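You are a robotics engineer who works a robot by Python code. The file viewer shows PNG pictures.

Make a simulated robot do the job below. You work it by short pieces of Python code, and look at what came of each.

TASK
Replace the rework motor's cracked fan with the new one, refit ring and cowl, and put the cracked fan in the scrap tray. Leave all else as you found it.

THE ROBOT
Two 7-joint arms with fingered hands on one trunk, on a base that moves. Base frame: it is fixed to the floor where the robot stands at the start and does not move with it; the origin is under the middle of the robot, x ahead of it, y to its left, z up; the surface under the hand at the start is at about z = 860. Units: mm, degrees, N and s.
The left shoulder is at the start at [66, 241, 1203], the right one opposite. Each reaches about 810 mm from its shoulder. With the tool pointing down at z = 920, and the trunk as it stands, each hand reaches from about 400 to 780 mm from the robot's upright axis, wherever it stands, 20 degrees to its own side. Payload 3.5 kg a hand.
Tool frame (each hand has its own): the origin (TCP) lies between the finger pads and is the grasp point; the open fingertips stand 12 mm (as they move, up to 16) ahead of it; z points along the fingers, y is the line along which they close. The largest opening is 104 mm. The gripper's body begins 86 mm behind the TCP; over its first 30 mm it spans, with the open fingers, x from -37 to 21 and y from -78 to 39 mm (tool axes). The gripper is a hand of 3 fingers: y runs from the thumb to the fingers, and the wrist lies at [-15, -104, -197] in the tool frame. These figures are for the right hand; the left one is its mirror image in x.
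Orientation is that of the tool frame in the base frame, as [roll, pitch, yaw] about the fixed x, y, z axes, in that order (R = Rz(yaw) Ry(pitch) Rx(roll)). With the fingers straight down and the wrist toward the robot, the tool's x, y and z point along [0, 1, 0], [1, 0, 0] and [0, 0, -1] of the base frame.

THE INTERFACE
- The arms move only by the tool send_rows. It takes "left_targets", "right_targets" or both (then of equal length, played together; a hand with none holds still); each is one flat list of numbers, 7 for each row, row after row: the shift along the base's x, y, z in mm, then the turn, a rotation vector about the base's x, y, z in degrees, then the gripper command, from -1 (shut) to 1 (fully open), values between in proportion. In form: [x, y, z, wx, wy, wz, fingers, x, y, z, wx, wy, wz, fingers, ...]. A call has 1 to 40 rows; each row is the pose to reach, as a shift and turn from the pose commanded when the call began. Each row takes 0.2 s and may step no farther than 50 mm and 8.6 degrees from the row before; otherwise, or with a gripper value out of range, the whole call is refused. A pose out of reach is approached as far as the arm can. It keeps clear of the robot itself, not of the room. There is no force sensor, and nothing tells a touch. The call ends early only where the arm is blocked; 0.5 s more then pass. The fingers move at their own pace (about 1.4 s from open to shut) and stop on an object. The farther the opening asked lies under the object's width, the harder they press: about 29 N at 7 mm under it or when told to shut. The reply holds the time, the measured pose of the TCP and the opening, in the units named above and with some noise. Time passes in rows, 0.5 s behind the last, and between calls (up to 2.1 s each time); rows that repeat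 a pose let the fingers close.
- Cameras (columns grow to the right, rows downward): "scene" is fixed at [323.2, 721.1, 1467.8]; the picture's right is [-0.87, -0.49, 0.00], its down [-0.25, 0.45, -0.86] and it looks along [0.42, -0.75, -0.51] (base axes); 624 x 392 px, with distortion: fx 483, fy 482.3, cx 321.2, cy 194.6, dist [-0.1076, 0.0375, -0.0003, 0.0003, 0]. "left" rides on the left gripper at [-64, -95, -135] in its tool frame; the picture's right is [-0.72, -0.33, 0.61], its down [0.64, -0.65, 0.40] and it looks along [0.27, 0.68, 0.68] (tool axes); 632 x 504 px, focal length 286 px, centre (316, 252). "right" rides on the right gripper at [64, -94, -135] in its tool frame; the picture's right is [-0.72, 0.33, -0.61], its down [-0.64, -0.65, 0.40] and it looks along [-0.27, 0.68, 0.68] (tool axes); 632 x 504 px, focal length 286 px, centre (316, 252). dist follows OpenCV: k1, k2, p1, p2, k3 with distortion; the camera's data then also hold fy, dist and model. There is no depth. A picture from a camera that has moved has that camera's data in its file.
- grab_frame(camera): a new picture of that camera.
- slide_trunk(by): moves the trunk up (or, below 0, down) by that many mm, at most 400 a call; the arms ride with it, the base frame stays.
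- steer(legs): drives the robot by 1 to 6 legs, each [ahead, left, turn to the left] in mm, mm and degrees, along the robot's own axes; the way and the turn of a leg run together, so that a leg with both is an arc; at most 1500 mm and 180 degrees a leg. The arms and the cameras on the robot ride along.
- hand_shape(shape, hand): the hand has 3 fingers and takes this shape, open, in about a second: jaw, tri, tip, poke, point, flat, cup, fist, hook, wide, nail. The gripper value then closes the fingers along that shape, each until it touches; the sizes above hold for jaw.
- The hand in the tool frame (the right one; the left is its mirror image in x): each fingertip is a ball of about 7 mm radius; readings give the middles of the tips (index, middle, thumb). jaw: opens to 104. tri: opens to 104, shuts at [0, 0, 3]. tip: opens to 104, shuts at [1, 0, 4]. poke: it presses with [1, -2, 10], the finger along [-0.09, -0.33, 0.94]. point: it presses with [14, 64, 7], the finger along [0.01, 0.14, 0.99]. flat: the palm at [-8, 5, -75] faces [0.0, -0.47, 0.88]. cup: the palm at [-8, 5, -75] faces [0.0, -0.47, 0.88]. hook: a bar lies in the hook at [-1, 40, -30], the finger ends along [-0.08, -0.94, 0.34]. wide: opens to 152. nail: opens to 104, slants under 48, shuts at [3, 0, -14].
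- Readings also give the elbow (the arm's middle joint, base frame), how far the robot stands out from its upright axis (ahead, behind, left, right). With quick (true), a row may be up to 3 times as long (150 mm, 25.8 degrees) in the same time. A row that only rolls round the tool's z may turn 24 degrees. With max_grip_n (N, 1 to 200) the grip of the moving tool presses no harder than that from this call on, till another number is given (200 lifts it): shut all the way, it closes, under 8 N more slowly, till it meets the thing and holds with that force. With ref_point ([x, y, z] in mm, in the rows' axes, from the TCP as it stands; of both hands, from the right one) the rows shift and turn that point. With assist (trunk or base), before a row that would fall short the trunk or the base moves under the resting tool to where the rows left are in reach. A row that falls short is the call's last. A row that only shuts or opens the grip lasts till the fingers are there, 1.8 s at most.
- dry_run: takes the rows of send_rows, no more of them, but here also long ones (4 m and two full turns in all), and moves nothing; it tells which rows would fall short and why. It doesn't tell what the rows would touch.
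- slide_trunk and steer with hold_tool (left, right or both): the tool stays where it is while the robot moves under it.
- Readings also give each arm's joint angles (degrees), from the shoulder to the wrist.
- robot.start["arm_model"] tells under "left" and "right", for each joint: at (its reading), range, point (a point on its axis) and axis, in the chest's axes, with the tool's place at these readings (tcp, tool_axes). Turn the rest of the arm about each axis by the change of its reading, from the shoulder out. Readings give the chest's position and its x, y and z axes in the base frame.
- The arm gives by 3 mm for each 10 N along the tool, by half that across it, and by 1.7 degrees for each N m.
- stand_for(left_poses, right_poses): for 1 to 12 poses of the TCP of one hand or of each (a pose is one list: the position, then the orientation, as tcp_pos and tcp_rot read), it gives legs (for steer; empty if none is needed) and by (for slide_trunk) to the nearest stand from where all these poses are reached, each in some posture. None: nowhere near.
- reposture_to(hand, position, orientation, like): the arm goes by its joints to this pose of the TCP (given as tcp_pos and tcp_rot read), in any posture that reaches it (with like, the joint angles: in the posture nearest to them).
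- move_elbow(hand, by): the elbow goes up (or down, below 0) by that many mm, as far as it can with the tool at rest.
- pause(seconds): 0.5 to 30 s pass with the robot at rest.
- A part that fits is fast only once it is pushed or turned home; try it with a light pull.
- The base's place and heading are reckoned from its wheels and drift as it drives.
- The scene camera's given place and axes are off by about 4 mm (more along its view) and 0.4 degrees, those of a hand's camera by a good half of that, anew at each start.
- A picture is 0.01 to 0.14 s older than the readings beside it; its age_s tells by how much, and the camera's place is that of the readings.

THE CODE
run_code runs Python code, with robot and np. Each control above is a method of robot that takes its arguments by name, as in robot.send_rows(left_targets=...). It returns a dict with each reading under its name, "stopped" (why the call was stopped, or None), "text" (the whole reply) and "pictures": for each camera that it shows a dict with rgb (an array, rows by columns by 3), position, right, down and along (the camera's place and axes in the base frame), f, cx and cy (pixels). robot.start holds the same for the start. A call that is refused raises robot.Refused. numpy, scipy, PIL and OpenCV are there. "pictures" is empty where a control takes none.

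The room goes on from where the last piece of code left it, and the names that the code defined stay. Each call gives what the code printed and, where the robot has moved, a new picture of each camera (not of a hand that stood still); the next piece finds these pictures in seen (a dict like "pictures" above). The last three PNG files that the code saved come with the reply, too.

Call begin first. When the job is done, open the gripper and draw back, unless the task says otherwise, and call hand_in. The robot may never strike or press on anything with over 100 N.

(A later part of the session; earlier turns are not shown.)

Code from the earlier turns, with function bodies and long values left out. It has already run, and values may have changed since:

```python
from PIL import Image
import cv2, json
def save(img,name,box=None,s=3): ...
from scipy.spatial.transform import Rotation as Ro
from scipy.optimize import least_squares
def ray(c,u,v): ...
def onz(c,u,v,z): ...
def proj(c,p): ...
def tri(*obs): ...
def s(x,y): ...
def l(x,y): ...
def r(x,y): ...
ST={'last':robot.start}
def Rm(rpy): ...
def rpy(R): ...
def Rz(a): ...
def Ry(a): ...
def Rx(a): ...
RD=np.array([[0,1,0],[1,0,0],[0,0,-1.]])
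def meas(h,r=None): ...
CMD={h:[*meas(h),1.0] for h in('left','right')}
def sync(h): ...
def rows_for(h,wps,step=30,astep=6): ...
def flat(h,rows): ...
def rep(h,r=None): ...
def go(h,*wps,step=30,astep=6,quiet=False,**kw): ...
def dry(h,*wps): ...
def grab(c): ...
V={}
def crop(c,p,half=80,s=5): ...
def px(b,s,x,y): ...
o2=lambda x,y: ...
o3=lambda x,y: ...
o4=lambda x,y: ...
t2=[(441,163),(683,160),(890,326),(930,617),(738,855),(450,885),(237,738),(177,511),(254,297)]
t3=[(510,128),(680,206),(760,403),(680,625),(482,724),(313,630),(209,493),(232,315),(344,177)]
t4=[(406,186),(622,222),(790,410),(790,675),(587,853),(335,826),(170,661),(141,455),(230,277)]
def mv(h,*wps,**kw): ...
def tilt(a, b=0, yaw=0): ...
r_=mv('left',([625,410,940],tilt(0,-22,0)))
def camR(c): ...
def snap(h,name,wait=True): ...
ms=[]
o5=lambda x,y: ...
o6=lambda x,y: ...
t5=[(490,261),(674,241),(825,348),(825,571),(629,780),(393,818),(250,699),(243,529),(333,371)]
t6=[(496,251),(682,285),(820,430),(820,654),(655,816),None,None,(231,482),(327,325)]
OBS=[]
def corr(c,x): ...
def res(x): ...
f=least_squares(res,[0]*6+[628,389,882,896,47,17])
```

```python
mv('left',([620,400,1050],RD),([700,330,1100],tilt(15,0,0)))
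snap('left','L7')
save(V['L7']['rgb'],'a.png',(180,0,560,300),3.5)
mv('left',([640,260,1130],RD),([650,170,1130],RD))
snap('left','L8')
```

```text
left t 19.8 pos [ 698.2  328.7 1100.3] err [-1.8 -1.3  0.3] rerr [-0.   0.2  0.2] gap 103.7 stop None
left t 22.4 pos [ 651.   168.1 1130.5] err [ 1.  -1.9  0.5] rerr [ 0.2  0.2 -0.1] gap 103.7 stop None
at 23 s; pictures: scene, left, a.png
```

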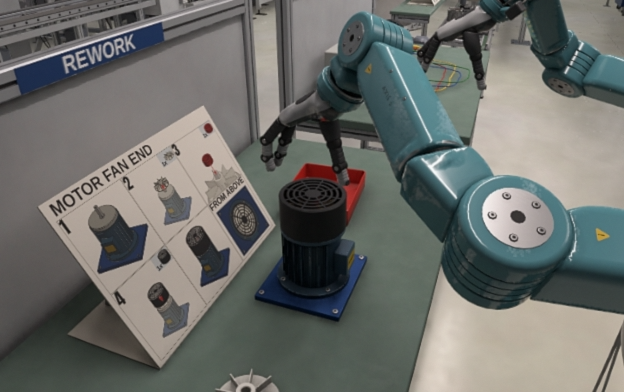

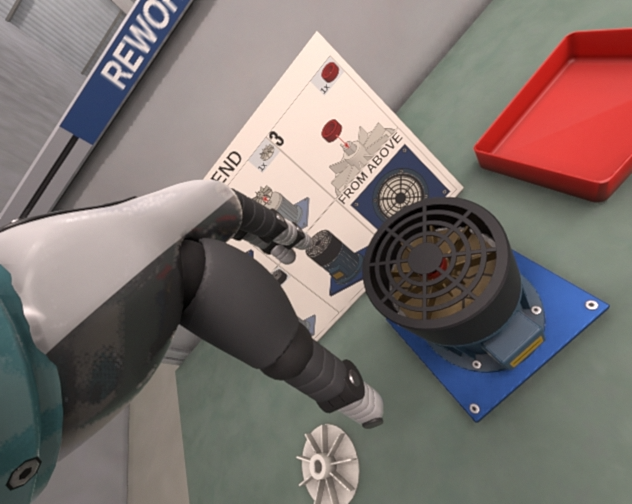

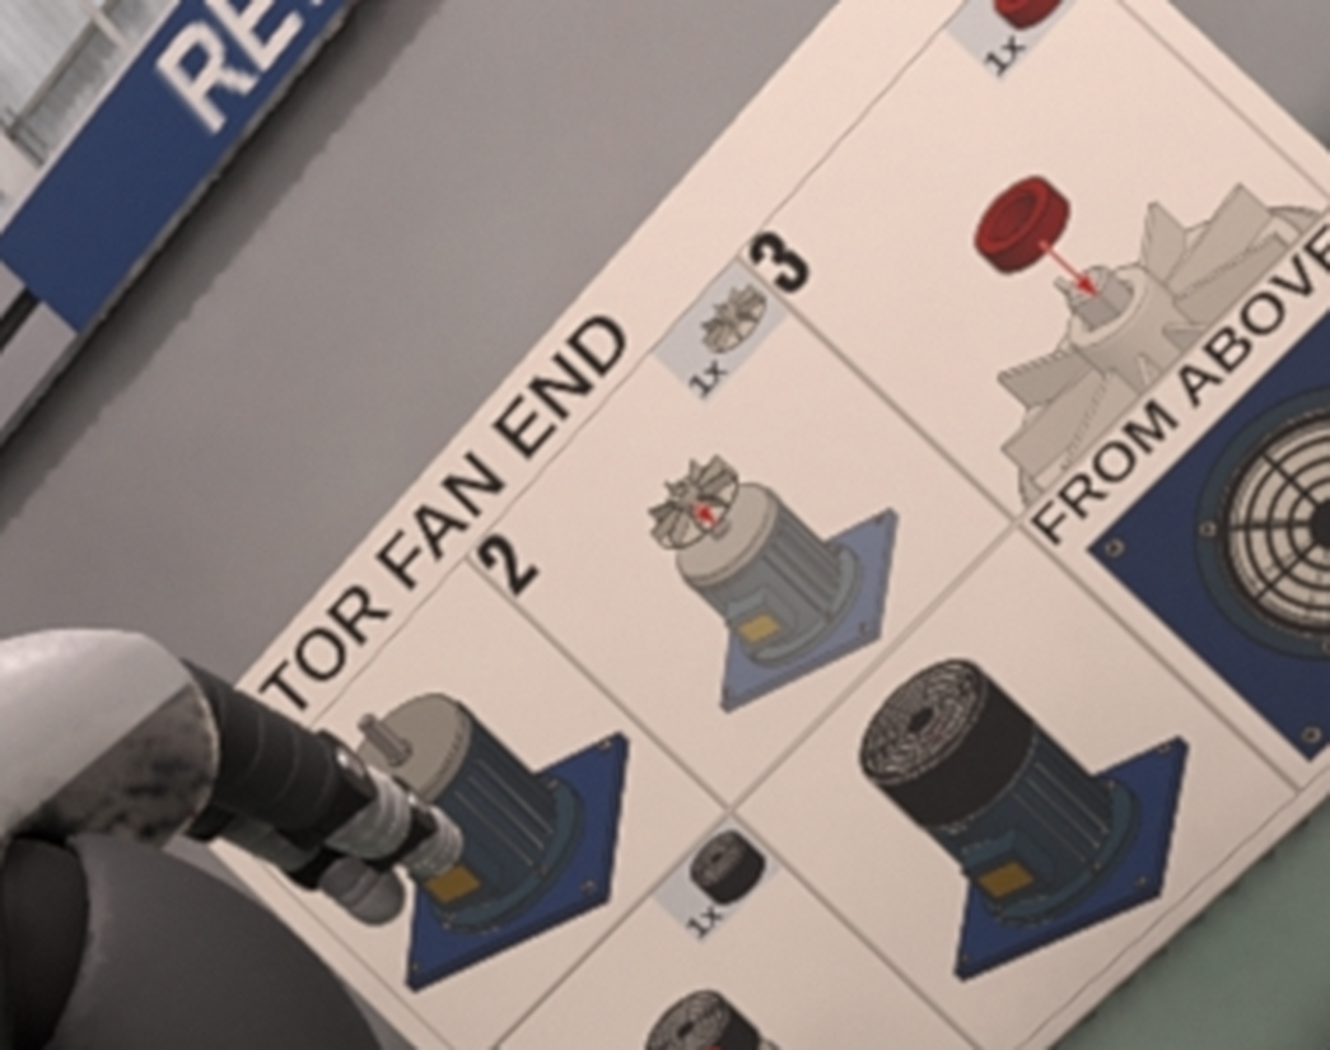

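```python
poses={'L9':([680,125,1095],tilt(0,0,0)),'L10':([680,120,1095],tilt(0,0,-55)),'L11':([670,120,1090],tilt(25,0,-20)),'L12':([670,125,1095],tilt(0,-20,-10))}
for k,(p,R) in poses.items():
    mv('left',(p,R)); c=snap('left',k); print(c['Rt'].T@(c['position']-c['tcp']), ST['last']['left_joint angles'])
W=Image.new('RGB',(1264,1008))
for i,k in enumerate(poses): W.paste(Image.fromarray(V[k]['rgb']),((i%2)*632,(i//2)*504))
W.save('a.png')
```

```text
left t 23.9 pos [ 681.8  126.9 1094.5] err [ 1.8  1.9 -0.5] rerr [-0.  -0.2 -0.1] gap 103.7 stop None
[ -62.87  -96.28 -135.81] [96.0, 17.0, -67.2, 62.3, 53.3, -80.8, 40.7]
left t 26.8 pos [ 678.8  120.  1095.6] err [-1.2  0.   0.6] rerr [ 0.06 -0.08 -0.3 ] gap 103.7 stop None
[ -63.95  -94.25 -135.25] [97.9, 9.9, -56.0, 31.5, 82.4, -77.7, -36.9]
left t 29.4 pos [ 669.9  119.7 1089.5] err [-0.1 -0.3 -0.5] rerr [-0.15  0.16 -0.  ] gap 103.7 stop None
[ -62.59  -94.3  -135.18] [78.7, 32.9, -58.2, 91.8, 41.0, -57.9, 35.2]
left t 31.5 pos [ 671.   124.7 1096.9] err [ 1.  -0.3  1.9] rerr [-0.21 -0.06  0.13] gap 103.7 stop None
[ -62.97  -94.85 -134.09] [87.1, 23.5, -52.5, 64.8, 66.5, -73.3, 29.6]
at 32 s; pictures: scene, left, a.png
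```

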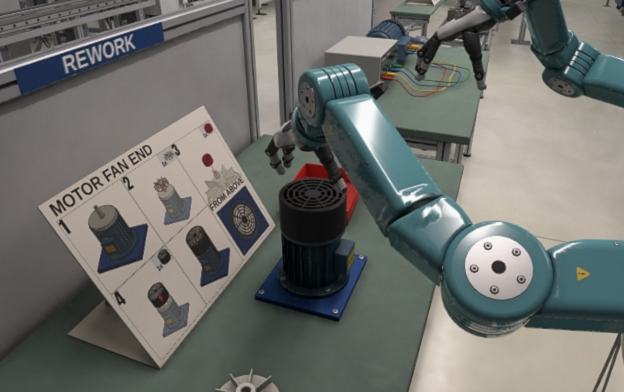

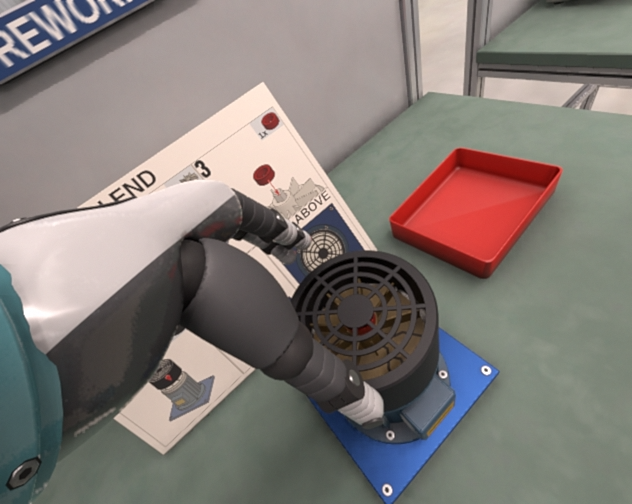

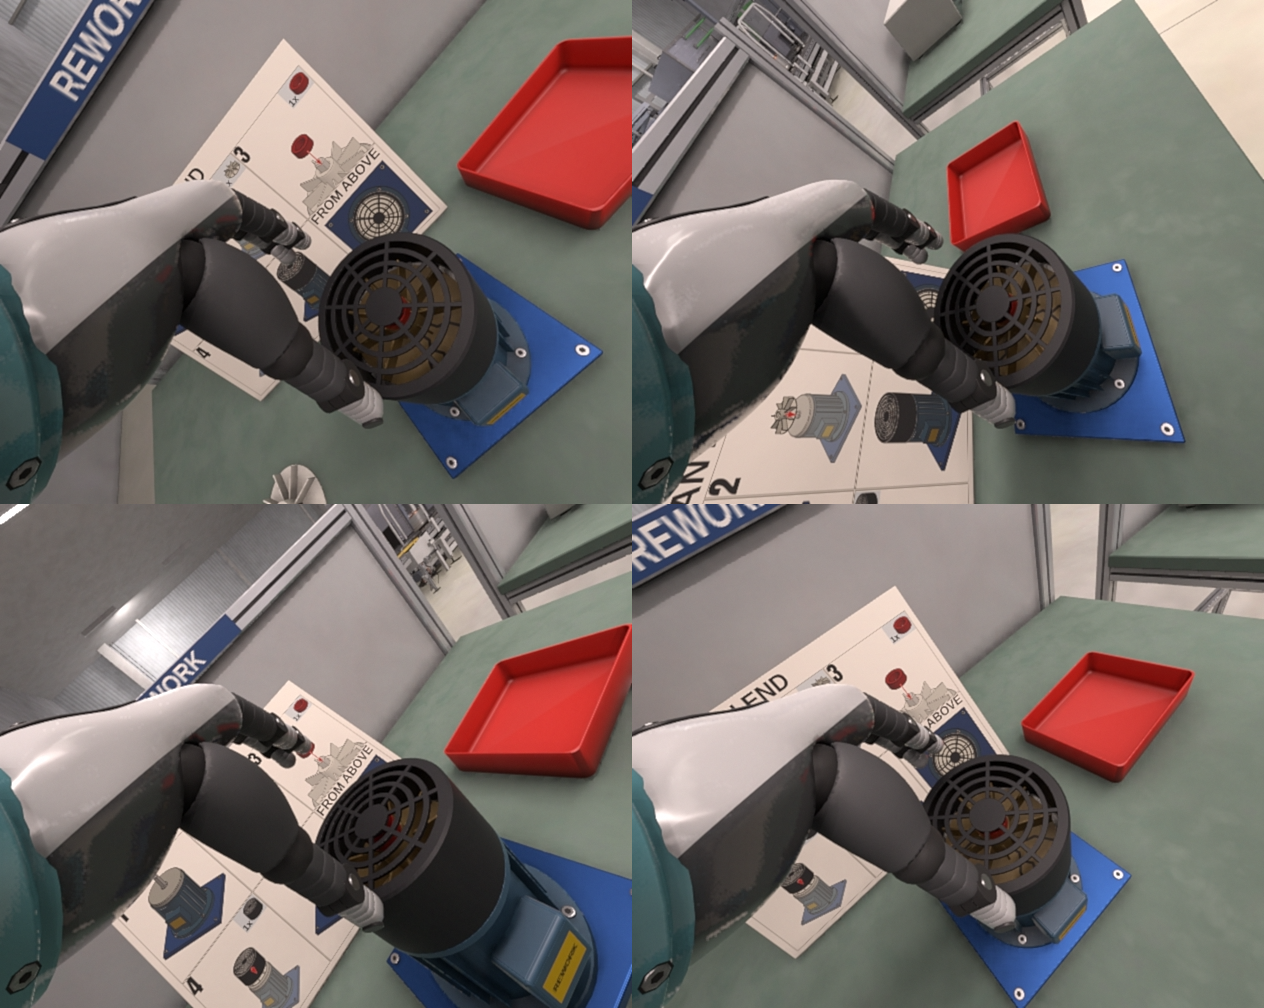

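```python
def blob(c,u,v,r=8):
    g=c['rgb'].astype(float).min(2)
    for it in range(2):
        x0,y0=int(round(u))-r,int(round(v))-r
        w=g[max(y0,0):y0+2*r+1,max(x0,0):x0+2*r+1]; x0=max(x0,0);y0=max(y0,0)
        th=(np.percentile(w,15)+w.max())/2*0.85
        big=cv2.resize(w,None,fx=6,fy=6,interpolation=cv2.INTER_CUBIC)>th
        pts=np.argwhere(big)[:,::-1].astype(np.int32)
        M=cv2.moments(cv2.convexHull(pts))
        u=x0+(M['m10']/M['m00']+.5)/6-.5; v=y0+(M['m01']/M['m00']+.5)/6-.5
    return u,v
B={'nr':{'L0':(505,152),'L8':(592,305),'L9':(582,350),'L10':(1117-632,267),'L12':(1118-632,874-504)},
   'nl':{'L0':(435,225),'L1':(548,208),'L8':(474,408),'L9':(451,462),'L10':(1167-632,429),'L12':(1019-632,993-504)},
   'fl':{'L0':(385,193),'L1':(455,168),'L2':(528,69),'L6':(484,162),'L10':(1020-632,424),'L11':(394,958-504)},
   'f1':{'L8':(536,310),'L9':(520,352),'L11':(569,911-504),'L12':(1074-632,878-504)},
   'f2':{'L0':(437,199),'L1':(549,171),'L8':(476,364),'L9':(454,411),'L10':(1119-632,383),'L12':(1022-632,939-504)}}
PO=[]
for n,d in B.items():
    for k,(u,v) in d.items():
        a=blob(V[k],u,v,7); PO.append((n,k,*a))
        if np.hypot(a[0]-u,a[1]-v)>1.5: print(n,k,a,u,v)
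def topview(c,z,ctr,half=70,s=6):
    xs=np.arange(-half*s,half*s)/s
    X,Y=np.meshgrid(xs,xs,indexing='ij')
    pts=np.stack([ctr[0]-X.ravel(),ctr[1]-Y.ravel(),np.full(X.size,z)],1)
    uv=proj(c,pts).astype(np.float32).reshape(len(xs),len(xs),2)
    return cv2.remap(c['rgb'],uv[...,0],uv[...,1],cv2.INTER_CUBIC)
ims=[topview(V[k],1047,(682,107),70,3) for k in('L8','L9','L10','L11','L12')]
W=np.vstack([np.hstack(ims[:3]),np.hstack(ims[3:]+[ims[0]*0])])
Image.fromarray(np.clip(W*2.0,0,255).astype(np.uint8)).save('a.png')
```

```text
nr L0 (505.15248412837093, 147.25820762226493) 505 152
nl L0 (437.3239423974718, 228.00620675620675) 435 225
fl L0 (381.6487857815816, 191.35032930941878) 385 193
fl L1 (451.5562730285693, 165.33628191597697) 455 168
fl L6 (481.4321708037228, 158.22969642877192) 484 162
fl L10 (384.38567572351536, 424.12469392571614) 388 424
fl L11 (390.6933882892075, 453.86931421513344) 394 454
f1 L11 (570.9040506139563, 407.89846011779974) 569 407
at 32 s; pictures: a.png
```

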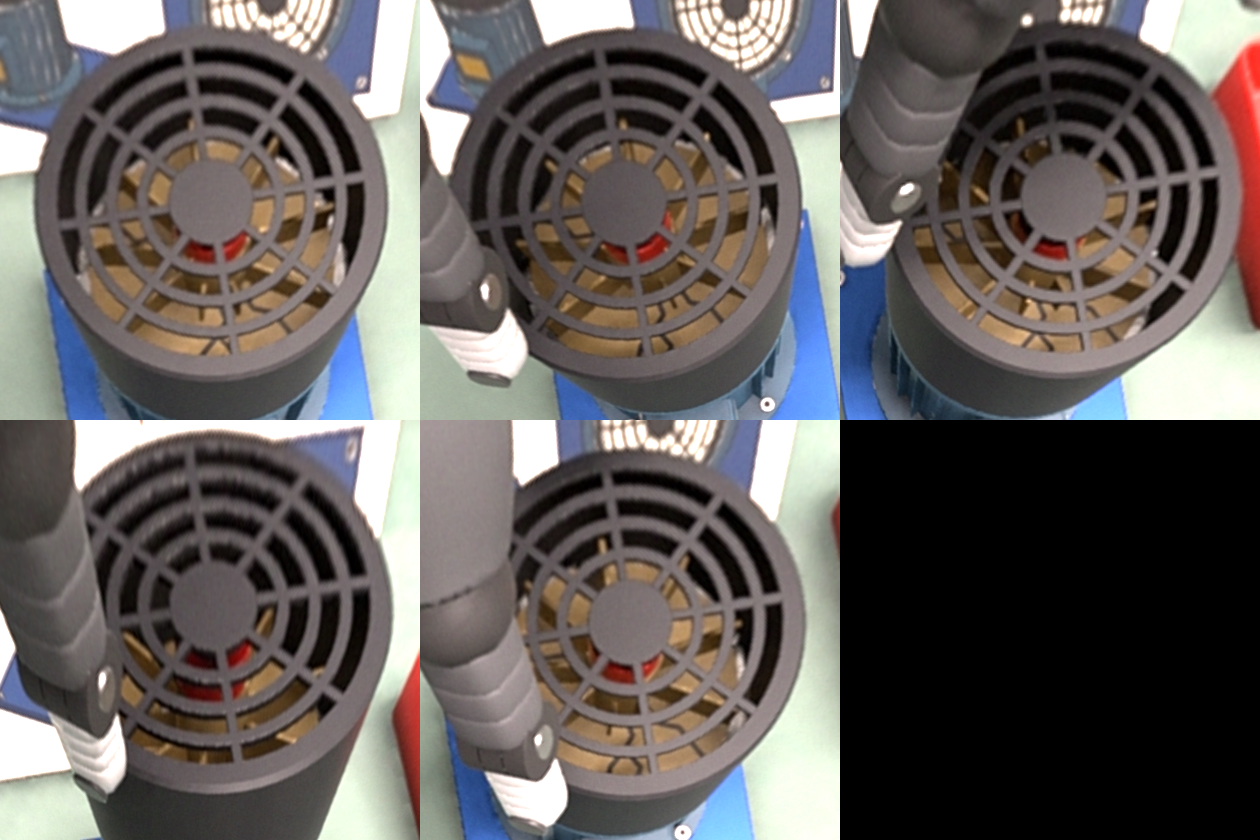

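```python
def blob(c,u,v,r=7):
    rgb=c['rgb'].astype(float); g=rgb[...,0]
    x0,y0=max(int(round(u))-r-2,0),max(int(round(v))-r-2,0)
    w=g[y0:y0+2*r+5,x0:x0+2*r+5]
    big=cv2.resize(w,None,fx=6,fy=6,interpolation=cv2.INTER_CUBIC)
    cu,cv=(u-x0+.5)*6,(v-y0+.5)*6
    Y,X=np.mgrid[:big.shape[0],:big.shape[1]]; near=np.hypot(X-cu,Y-cv)<6*4
    th=(np.percentile(w,15)+big[near].max())/2
    n,lab=cv2.connectedComponents((big>th).astype(np.uint8))
    ids=[i for i in range(1,n) if (lab[near]==i).sum()>0.35*(lab==i).sum()]
    if not ids: return None
    pts=np.argwhere(np.isin(lab,ids))[:,::-1].astype(np.int32)
    M=cv2.moments(cv2.convexHull(pts))
    return x0+(M['m10']/M['m00']+.5)/6-.5, y0+(M['m01']/M['m00']+.5)/6-.5
PO=[]
for n,d in B.items():
    for k,(u,v) in d.items():
        a=blob(V[k],u,v,7)
        if a is None or np.hypot(a[0]-u,a[1]-v)>1.6: print(n,k,a,u,v); continue
        PO.append((n,k,*a))
for k,(x,y) in {'L8':(211,202),'L9':(203,199),'L10':(222,197),'L11':(212,185),'L12':(211,203)}.items():
    PO.append(('cowl',k,*proj(V[k],[682-(y-210)/3,107-(x-210)/3,1047])[0]))
for (c,u,v),k in OBS:
    nm=[n for n in V if V[n]['rgb'] is c['rgb']][0]
    PO.append(('fan%s'%k,nm,u,v))
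def bundle(PO,keys,sp=0.01,sr=0.002,frm=None,verbose=True):
    names=sorted({o[0] for o in PO}); VV={k:(frm(V[k]) if frm else V[k]) for k in keys}
    PO=[o for o in PO if o[1] in keys]
    names=[n for n in names if sum(o[0]==n for o in PO)>1]; PO=[o for o in PO if o[0] in names]
    X0=np.array([tri(*[(VV[o[1]],o[2],o[3]) for o in PO if o[0]==n])[0] for n in names])
    nk=len(keys)
    def res(x):
        X=x[6+6*nk:].reshape(-1,3); e=x[6:6+6*nk].reshape(-1,6)
        cs={k:corr(VV[k],x[:6]+e[i]) for i,k in enumerate(keys)}
        o=[(proj(cs[k],X[names.index(n)])[0]-[u,v])/0.3 for n,k,u,v in PO]
        return np.r_[np.ravel(o),x[:3]/2,x[3:6]/.3,(e/np.r_[[sp]*3,[sr]*3]).ravel()]
    f=least_squares(res,np.r_[np.zeros(6+6*nk),X0.ravel()],loss='soft_l1',f_scale=2)
    if verbose:
        print('cost',f.cost,'rms px',np.sqrt(np.mean(f.fun[:2*len(PO)]**2))*.3,'cal',f.x[:6],'sd',np.sqrt(np.diag(np.linalg.inv(f.jac.T@f.jac)))[:6])
        if sp>.05: print({k:f.x[6+6*i:12+6*i] for i,k in enumerate(keys)})
    return f.x[:6],dict(zip(names,f.x[6+6*nk:].reshape(-1,3)))
keys=['L0','L1','L2','L3','L4','L5','L6','L8','L9','L10','L11','L12']
x,X=bundle(PO,keys)
x,X=bundle(PO,keys,0.7,0.1); print(X)
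ks=['L5','L6','L8','L9','L10','L11','L12']
MP=np.mean([V[k]['Rt'].T@(V[k]['position']-V[k]['tcp']) for k in ks[2:]],0); MR=Ro.from_matrix([V[k]['Rt'].T@camR(V[k]) for k in ks[2:]]).mean().as_matrix()
def fromtcp(c):
    c=dict(c); c['position']=c['tcp']+c['Rt']@MP; c['right'],c['down'],c['along']=(c['Rt']@MR).T; return c
bundle(PO,ks[2:]); bundle(PO,ks[2:],frm=fromtcp)
```

```text
nr L9 None 582 350
nl L1 (549.8194524311546, 209.01621302153217) 548 208
nl L10 None 535 429
fl L0 None 385 193
f1 L11 None 569 407
cost 257.5103751870315 rms px 0.7085519411354881 cal [ 2.63  0.87 -2.31  0.22 -0.06  0.13] sd [0.39 0.4  0.5  0.09 0.09 0.05]
cost 41.207351704242484 rms px 0.19676046979417977 cal [ 0.67 -0.5  -0.6  -0.15  0.29  0.09] sd [0.91 0.81 1.16 0.13 0.14 0.1 ]
{'L0': array([-0.5 ,  0.09, -0.03,  0.  , -0.07,  0.01]), 'L1': array([ 0.27, -0.2 ,  0.03,  0.  ,  0.06, -0.02]), 'L2': array([-0.09,  1.06, -0.31, -0.04,  0.05,  0.07]), 'L3': array([ 0.4 ,  0.33,  0.91, -0.02,  0.04,  0.03]), 'L4': array([-0.17,  0.  , -0.53, -0.02,  0.02,  0.01]), 'L5': array([ 0.12, -0.17, -0.94,  0.04, -0.03, -0.04]), 'L6': array([-0.19, -0.6 ,  0.71, -0.01, -0.05, -0.02]), 'L8': array([-0.49, -0.25,  0.15, -0.04, -0.03, -0.03]), 'L9': array([ 1.22,  0.46,  0.9 ,  0.12, -0.04, -0.08]), 'L10': array([ 0.05,  0.08, -0.63, -0.06,  0.05,  0.09]), 'L11': array([-0.12, -0.05,  0.21,  0.04, -0.05,  0.05]), 'L12': array([-0.16, -0.7 , -0.47, -0.02,  0.08, -0.08])}
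{'cowl': array([ 680.25,  105.58, 1052.84]), 'f1': array([644.08,  56.07, 888.04]), 'f2': array([630.84, 141.23, 885.66]), 'fan0': array([672.13, 401.65, 881.34]), 'fan1': array([653.15, 427.45, 880.87]), 'fan2': array([621.65, 434.8 , 881.14]), 'fan3': array([593.41, 420.53, 879.98]), 'fan4': array([580.71, 391.21, 880.31]), 'fan5': array([589.7 , 360.47, 880.26]), 'fan6': array([616.84, 342.58, 880.16]), 'fan7': array([648.1 , 346.51, 881.26]), 'fan8': array([670.14, 369.69, 881.41]), 'fanh': array([627.38, 388.17, 891.08]), 'fl': array([737.79, 195.99, 876.1 ]), 'nl': array([598.45, 173.24, 876.1 ]), 'nr': array([623.94,  15.3 , 877.2 ])}
cost 18.015830099434556 rms px 0.3292350018758491 cal [ 3.64  0.75  1.71 -0.07 -0.   -0.17] sd [0.79 0.74 0.72 0.14 0.14 0.1 ]
cost 28.503600216632922 rms px 0.40139112776100905 cal [ 3.41  1.97  1.87 -0.13 -0.24 -0.16] sd [0.91 0.81 0.78 0.15 0.16 0.1 ]
at 32 s; pictures: none, as the robot has not moved
```

```python
CALL=np.array([1.5,0,-0.5,-0.1,0.15,0.0])
def cc(k):
    c=V[k] if isinstance(k,str) else k
    return corr(c,CALL) if c.get('hand','left')=='left' else c
print([onz(cc('L1'),u,v,860) for u,v in [(245,365),(285,500),(632,372),(470,503)]])
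def shape(h,s):
    r=robot.hand_shape(shape=s,hand=h); ST['last']=r; CMD[h][2]=1.0; print(r[h+'_fingertips'],r[h+'_finger_gap'],r['stopped'])
RC=Rz(-10)@RD
mv('left',([680,105,1100],RC))
shape('left','wide')
mv('left',([680.3,104.5,1065],RC))
c=snap('left','L13'); rep('left')
def circ(ctr,r,z=None,n=72):
    a=np.linspace(0,2*np.pi,n); return np.stack([ctr[0]+r*np.cos(a),ctr[1]+r*np.sin(a),np.full(n,ctr[2] if z is None else z)],1)
def overlay(c,curves,box=None,s=3,gain=1.0,name=None):
    box=box or (0,0,c['rgb'].shape[1],c['rgb'].shape[0]); box=[int(b) for b in box]
    im=np.array(Image.fromarray(c['rgb']).crop(box).resize(((box[2]-box[0])*s,(box[3]-box[1])*s),Image.BICUBIC))
    im=np.clip(255*(im/255.)**(1/gain),0,255).astype(np.uint8)
    for cu in curves:
        for u,v in proj(c,cu):
            cv2.circle(im,(int(round((u+.5-box[0])*s-.5)),int(round((v+.5-box[1])*s-.5))),1,(0,255,0),-1)
    if name: Image.fromarray(im).save(name)
    return im
overlay(cc('L11'),[circ([680.3,105.6,1052.8],57),circ([680.3,105.6,990],57)],(280,220,620,504),4,1.6,'a.png');
```

```text
[array([713.33, 716.04, 860.  ]), array([485.84, 683.95, 860.  ]), array([436.63, 248.01, 860.  ]), array([404.79, 443.15, 860.  ])]
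left t 33.3 pos [ 681.1  105.2 1099.2] err [ 1.1  0.2 -0.8] rerr [-0.08  0.12  0.1 ] gap 103.7 stop None
[[-6.1, 82.4, -13.4], [10.7, 81.6, -12.7], [-0.4, -83.3, -14.3]] 150.8 None
left t 35.1 pos [ 678.3  105.8 1064.4] err [-2.   1.3 -0.6] rerr [ 0.05  0.3  -0.1 ] gap 152.0 stop None
left t 35.6 pos [ 678.4  105.9 1064.7] err [-1.9  1.4 -0.3] rerr [ 0.05  0.3  -0.1 ] gap 152.0 stop None
at 36 s; pictures: scene, left, a.png
```

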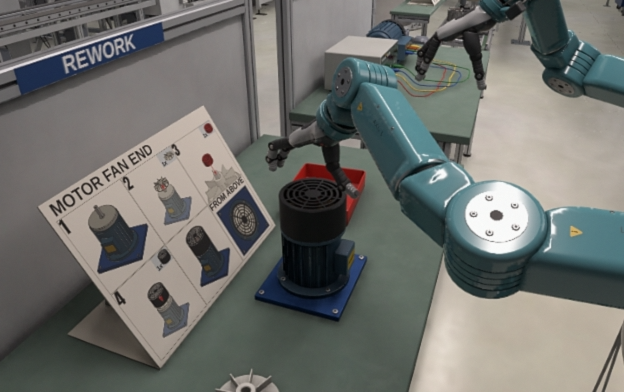

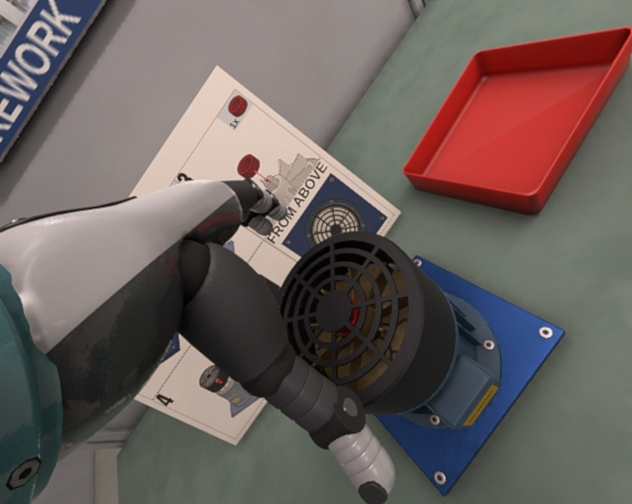

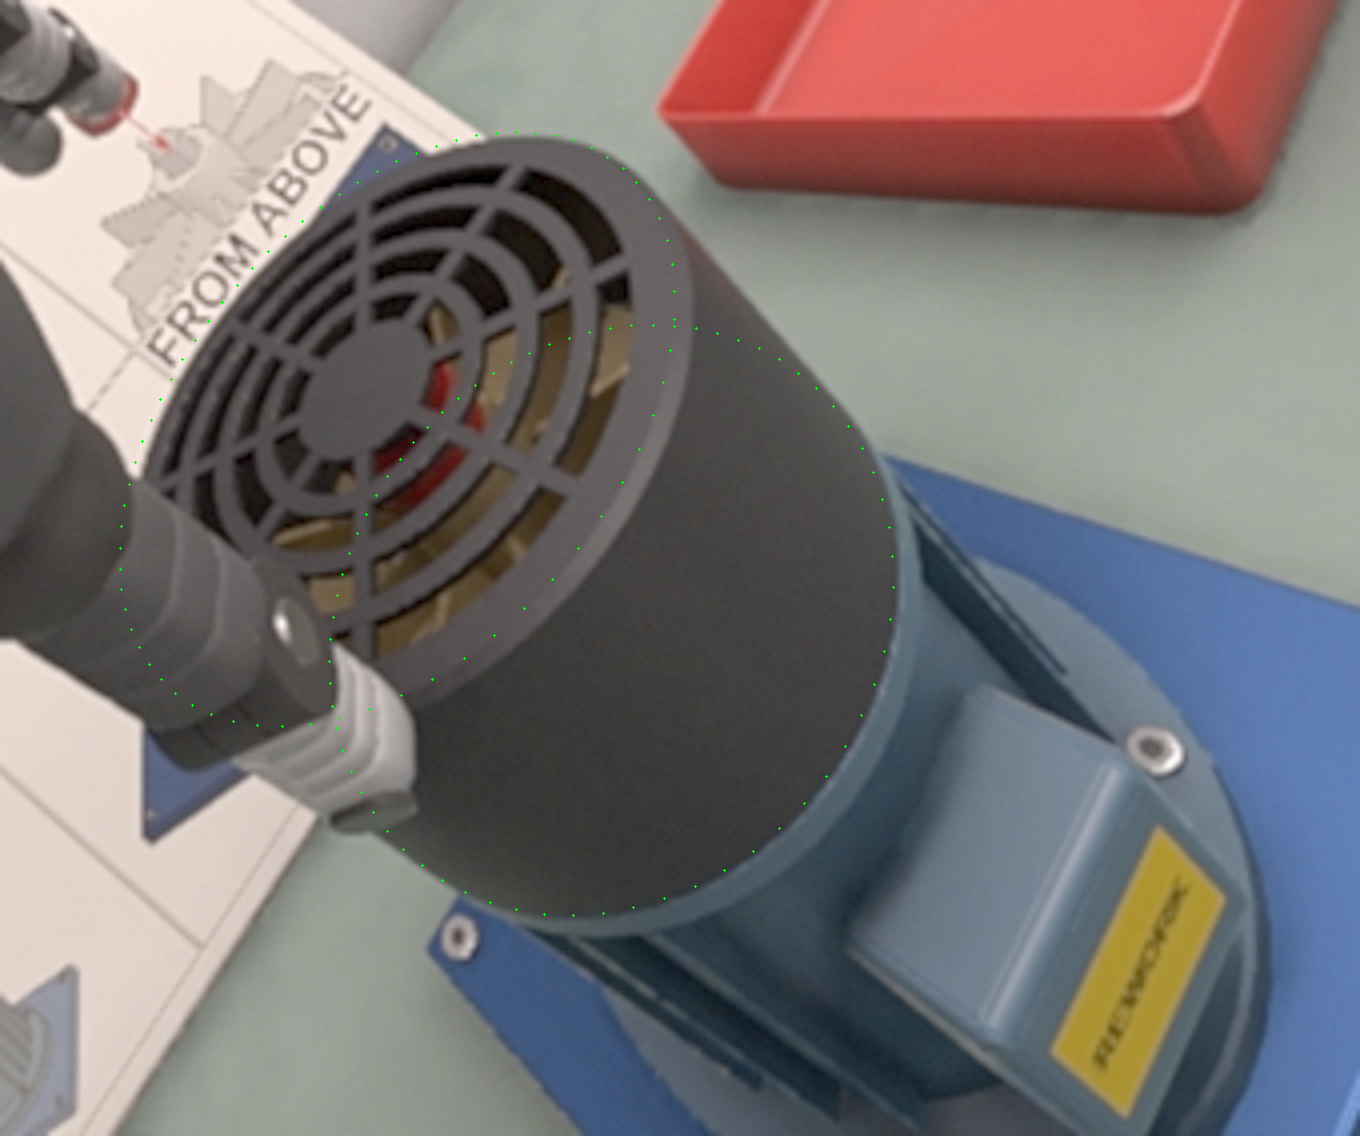

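```python
LOG=[]
def snap(h,name,wait=True):
    if wait: ST['last']=robot.pause(seconds=0.5)
    c=dict(robot.grab_frame(camera=h)['pictures'][h]); c['hand']=h
    if h!='scene':
        c['tcp'],c['Rt']=meas(h); c['cmd'],c['Rc']=CMD[h][0].copy(),CMD[h][1].copy()
        if h=='left':
            Rt=camR(c)@MR.T; c['ctcp']=c['position']-Rt@MP
            print(name,'cmd',c['cmd'],'meas-cmd',c['tcp']-c['cmd'],'cam-cmd',c['ctcp']-c['cmd'],'rot',Ro.from_matrix(c['Rt']@c['Rc'].T).as_rotvec(degrees=True),Ro.from_matrix(Rt@c['Rc'].T).as_rotvec(degrees=True))
    V[name]=c; return c
def tips(h='left'): print('tips',ST['last'][h+'_fingertips'],'gap',ST['last'][h+'_finger_gap'])
go('left',([681.0,104.0,1050],RC)); snap('left','L14')
go('left',([681.0,104.0,1031],RC),step=10); snap('left','L15')
go('left',(None,None,0.65)); tips(); snap('left','L16')
```

```text
left t 36.2 pos [ 680.9  105.6 1049.8] err [-0.1  1.6 -0.2] rerr [-0.05  0.31 -0.1 ] gap 152.0 stop None
L14 cmd [ 681.  104. 1050.] meas-cmd [-0.3  1.7 -0.1] cam-cmd [0.17 0.73 0.6 ] rot [ 0.05  0.3  -0.1 ] [ 0.05  0.2  -0.12]
left t 37.5 pos [ 680.   104.9 1030.6] err [-1.   0.9 -0.4] rerr [ 0.05  0.3  -0.1 ] gap 152.0 stop None
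L15 cmd [ 681.  104. 1031.] meas-cmd [-1.   1.  -0.3] cam-cmd [-1.29  1.75  1.38] rot [ 0.05  0.3  -0.1 ] [-0.    0.24 -0.04]
left t 39.9 pos [ 680.3  104.5 1030.6] err [-0.7  0.5 -0.4] rerr [ 0.05  0.3  -0.1 ] gap 126.5 stop None
tips [[-5.8, 70.7, -4.7], [10.6, 69.9, -2.1], [0.5, -70.5, -4.1]] gap 126.5
L16 cmd [ 681.  104. 1031.] meas-cmd [-0.6  0.6 -0.2] cam-cmd [-0.99  1.33  1.38] rot [ 0.05  0.3  -0.1 ] [-0.01  0.24 -0.04]
at 40 s; pictures: scene, left
```

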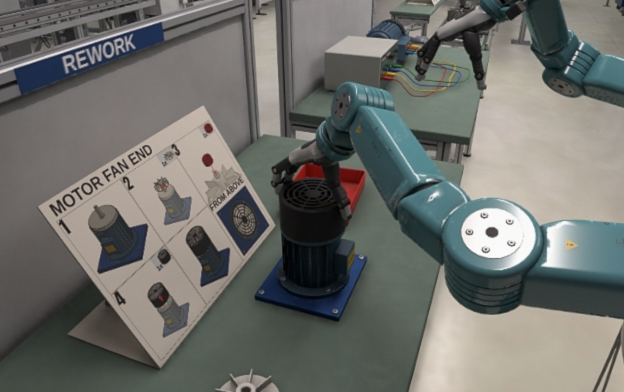

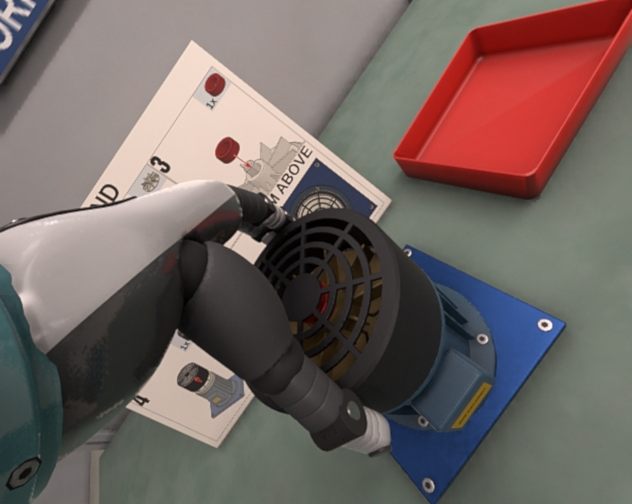

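```python
CMD['left'][0]=CMD['left'][0]+[-0.6,1.1,0.2]; CMD['left'][1]=Ro.from_rotvec([0.03,0.27,-0.08],degrees=True).as_matrix()@CMD['left'][1]
go('left',([680.4,104.6,1031],RC))
go('left',(None,None,-1)); tips(); snap('left','L17'); tips()
s_=snap('scene','S1',False); save(s_['rgb'],'a.png',(250,130,400,290),6)
```

```text
left t 41.1 pos [ 678.3  103.6 1030.1] err [-2.1 -1.  -0.9] rerr [ 0.38 -0.17 -0.  ] gap 126.1 stop None
left t 42.1 pos [ 678.6  103.4 1030.4] err [-1.8 -1.2 -0.6] rerr [ 0.36 -0.27 -0.  ] gap 121.5 stop None
tips [[-5.3, 67.9, -2.9], [11.2, 63.1, 2.1], [0.6, -68.7, -4.2]] gap 121.5
L17 cmd [ 680.4  104.6 1031. ] meas-cmd [-2.   1.1  0.8] cam-cmd [-0.37  0.21  0.81] rot [ 0.26 -0.25 -0.1 ] [ 0.16 -0.31 -0.33]
tips [[-6.0, 62.7, -2.2], [11.3, 61.9, 1.7], [-0.3, -62.0, -1.3]] gap 117.6
at 43 s; pictures: scene, left, a.png
```

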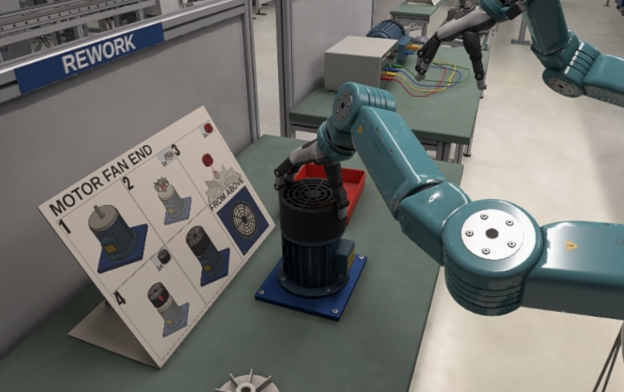

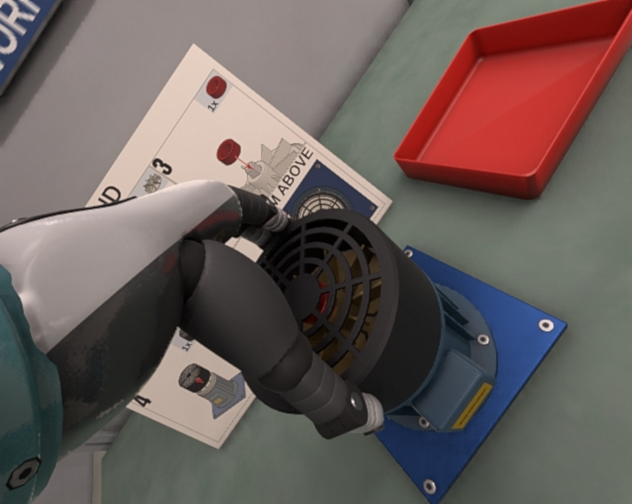

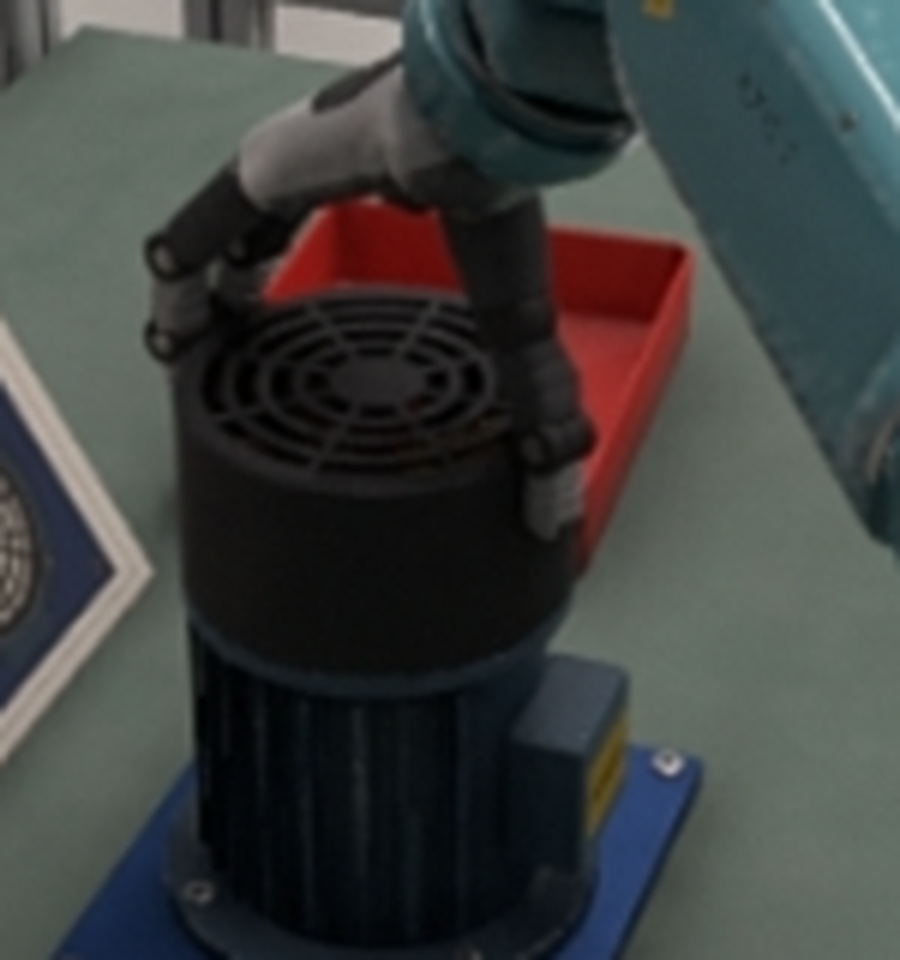

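```python
robot.pause(seconds=0.5)
for z in (1035,1039,1043):
    go('left',([680.4,104.6,z],RC),step=2); tips()
snap('left','L18')
s_=snap('scene','S2',False); save(s_['rgb'],'a.png',(250,130,400,290),6)
```

```text
left t 43.7 pos [ 677.4  105.6 1032.6] err [-3.   1.  -2.4] rerr [ 0.38  0.44 -0.4 ] gap 114.2 stop None
tips [[-7.3, 65.8, -2.4], [11.0, 64.6, 2.8], [0.4, -58.8, 0.7]] gap 114.2
left t 44.5 pos [ 678.   104.2 1035.8] err [-2.4 -0.4 -3.2] rerr [ 0.45  0.22 -0.3 ] gap 114.1 stop None
tips [[-5.1, 65.9, -2.8], [11.7, 64.1, 1.9], [-2.4, -60.0, 1.9]] gap 114.1
left t 45.3 pos [ 677.5  104.4 1040.6] err [-2.9 -0.2 -2.4] rerr [ 0.43  0.13 -0.1 ] gap 114.1 stop None
tips [[-7.2, 65.6, -1.3], [11.2, 64.3, 1.6], [-1.0, -60.4, 0.5]] gap 114.1
L18 cmd [ 680.4  104.6 1043. ] meas-cmd [-2.8 -0.3 -2.2] cam-cmd [-0.9   0.01 -2.36] rot [0.43 0.13 0.  ] [0.36 0.26 0.07]
at 46 s; pictures: scene, left, a.png
```

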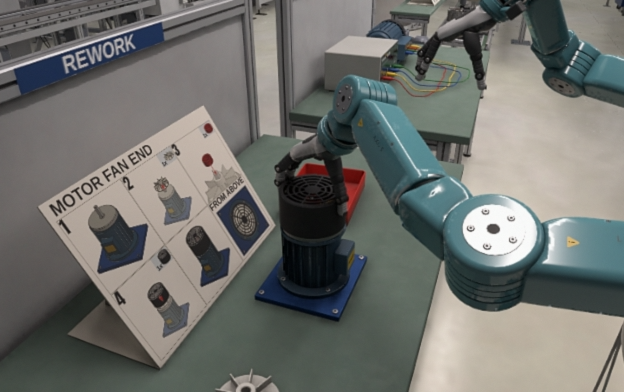

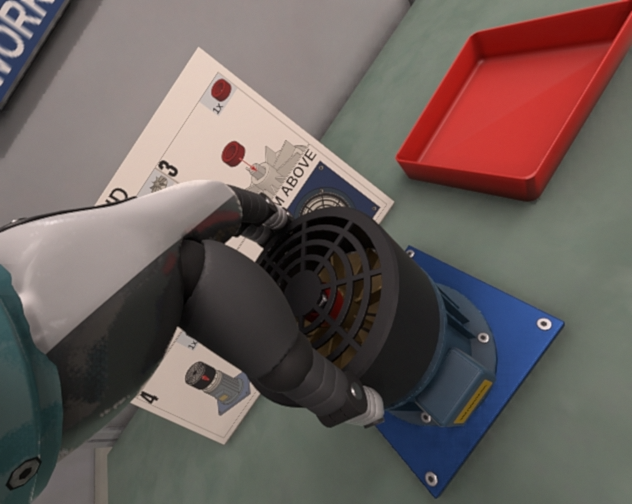

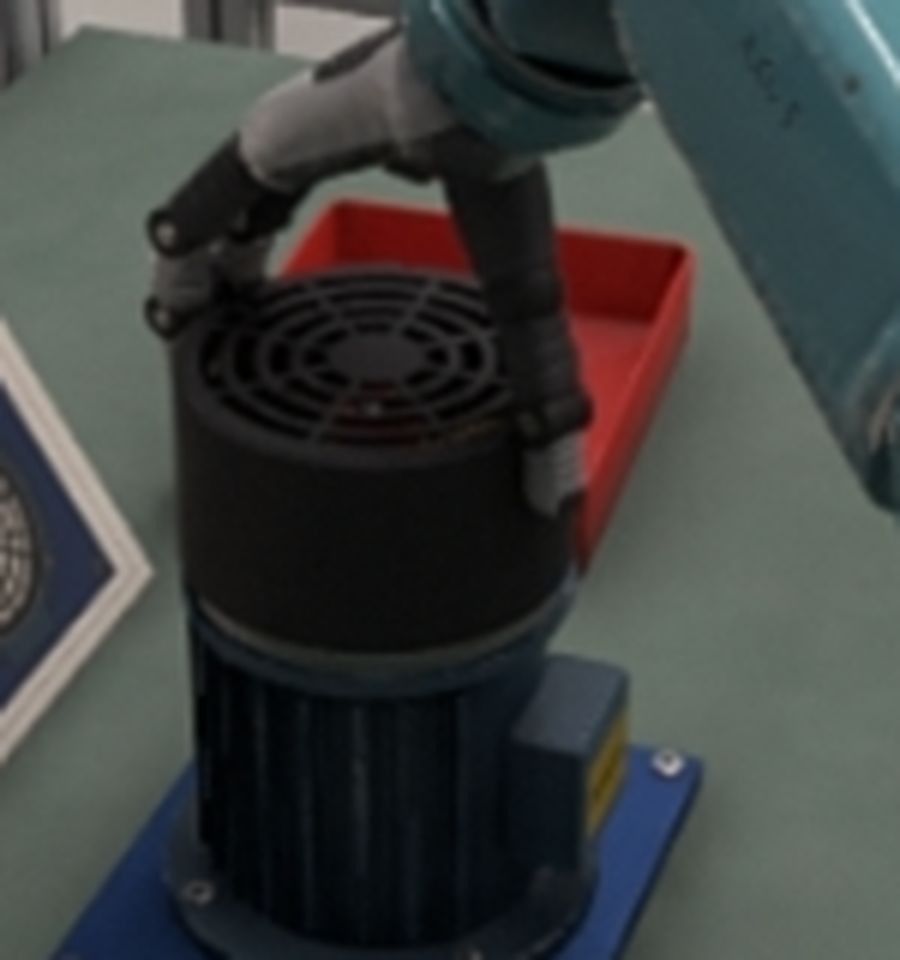

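```python
go('left',([678.6,104.6,1050],RC),step=2); tips()
go('left',([678.4,104.6,1060],RC),step=3); tips()
snap('left','L19')
s_=snap('scene','S3',False); save(s_['rgb'],'a.png',(250,130,400,290),6)
go('left',([678.4,104.6,1120],RC),step=8); tips()
snap('left','L20')
s_=snap('scene','S4',False); save(s_['rgb'],'b.png',(250,110,400,270),6)
```

```text
left t 47.2 pos [ 678.6  102.9 1049.3] err [ 0.  -1.7 -0.7] rerr [ 0.28 -0.15 -0.  ] gap 114.1 stop None
tips [[-7.3, 66.0, -2.7], [9.8, 64.6, 2.3], [-0.3, -59.9, 0.8]] gap 114.1
left t 48.4 pos [ 677.8  104.8 1059.6] err [-0.6  0.2 -0.4] rerr [ 0.28 -0.15 -0.  ] gap 114.2 stop None
tips [[-6.3, 66.3, -2.3], [11.6, 64.6, 2.2], [-0.3, -59.9, 0.8]] gap 114.2
L19 cmd [ 678.4  104.6 1060. ] meas-cmd [-0.6  0.  -0.4] cam-cmd [-0.65 -1.75 -0.54] rot [ 0.28 -0.15 -0.  ] [ 0.32 -0.1  -0.08]
left t 50.9 pos [ 678.7  103.8 1120.4] err [ 0.3 -0.8  0.4] rerr [ 0.18 -0.13 -0.  ] gap 112.8 stop None
tips [[-6.1, 65.6, -2.5], [9.6, 64.3, 2.8], [-0.3, -59.9, 0.8]] gap 112.8
L20 cmd [ 678.4  104.6 1120. ] meas-cmd [ 0.4 -0.7  0.2] cam-cmd [ 0.2  -0.5  -0.88] rot [ 0.28 -0.15 -0.  ] [ 0.32 -0.19 -0.11]
at 51 s; pictures: scene, left, a.png, b.png
```

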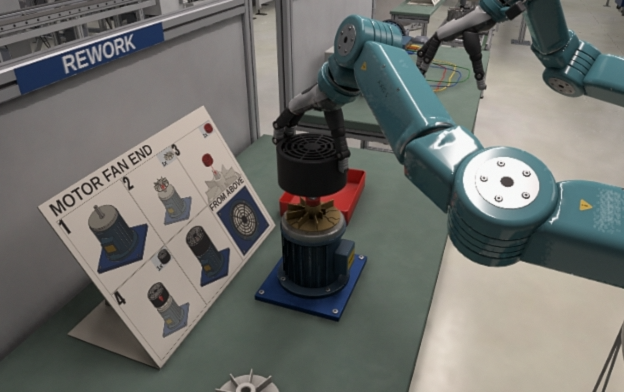

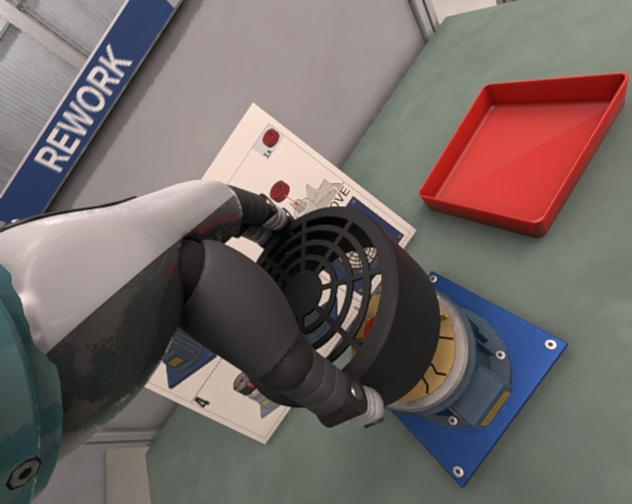

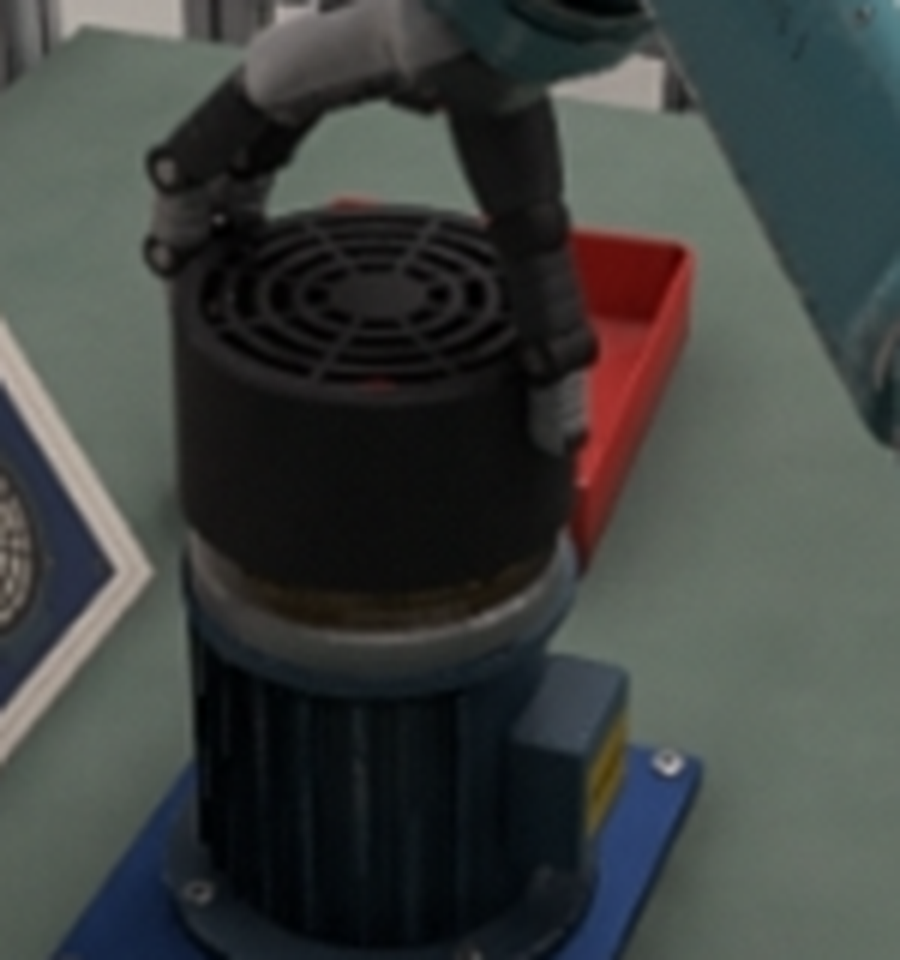

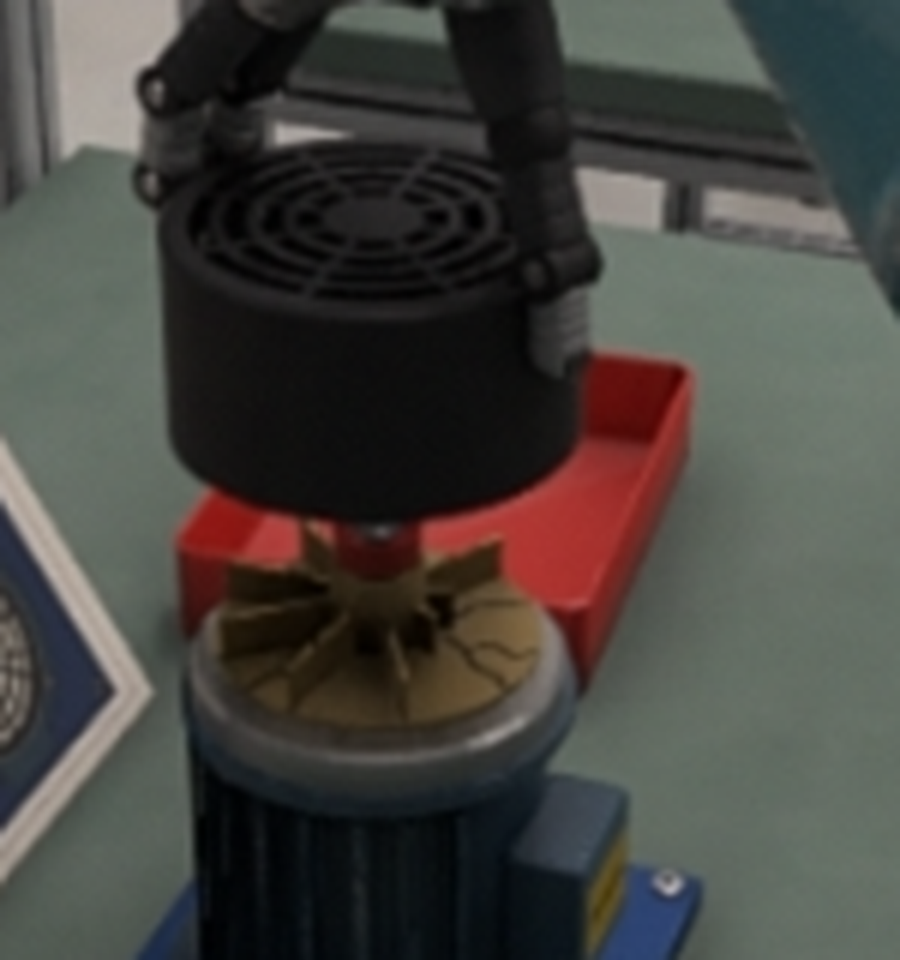

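```python
RC2=Rz(15)@RD
dry('left',([620,300,1120],RC),([560,540,1050],RC2),([560,540,901],RC2))
go('left',([620,300,1120],RC),([560,540,1050],RC2),([560,540,930],RC2),step=25); tips()
c=snap('left','L21')
```

```text
every row is in reach
left fingertips at the last pose, as now bent (base frame): [[625.0, 550.0, 902.0], [619.0, 565.0, 897.0], [502.0, 524.0, 899.0]]
left t 57.0 pos [559.  538.5 927.9] err [-1.  -1.5 -2.1] rerr [ 0.17 -0.26 -0.  ] gap 112.5 stop None
tips [[-5.7, 65.6, -1.7], [9.6, 64.3, 2.8], [-1.6, -59.0, 0.9]] gap 112.5
L21 cmd [560. 540. 930.] meas-cmd [-1.  -1.3 -1.7] cam-cmd [-0.6  -1.76 -0.63] rot [ 0.17 -0.26 -0.  ] [ 0.22 -0.25 -0.05]
at 57 s; pictures: scene, left
```

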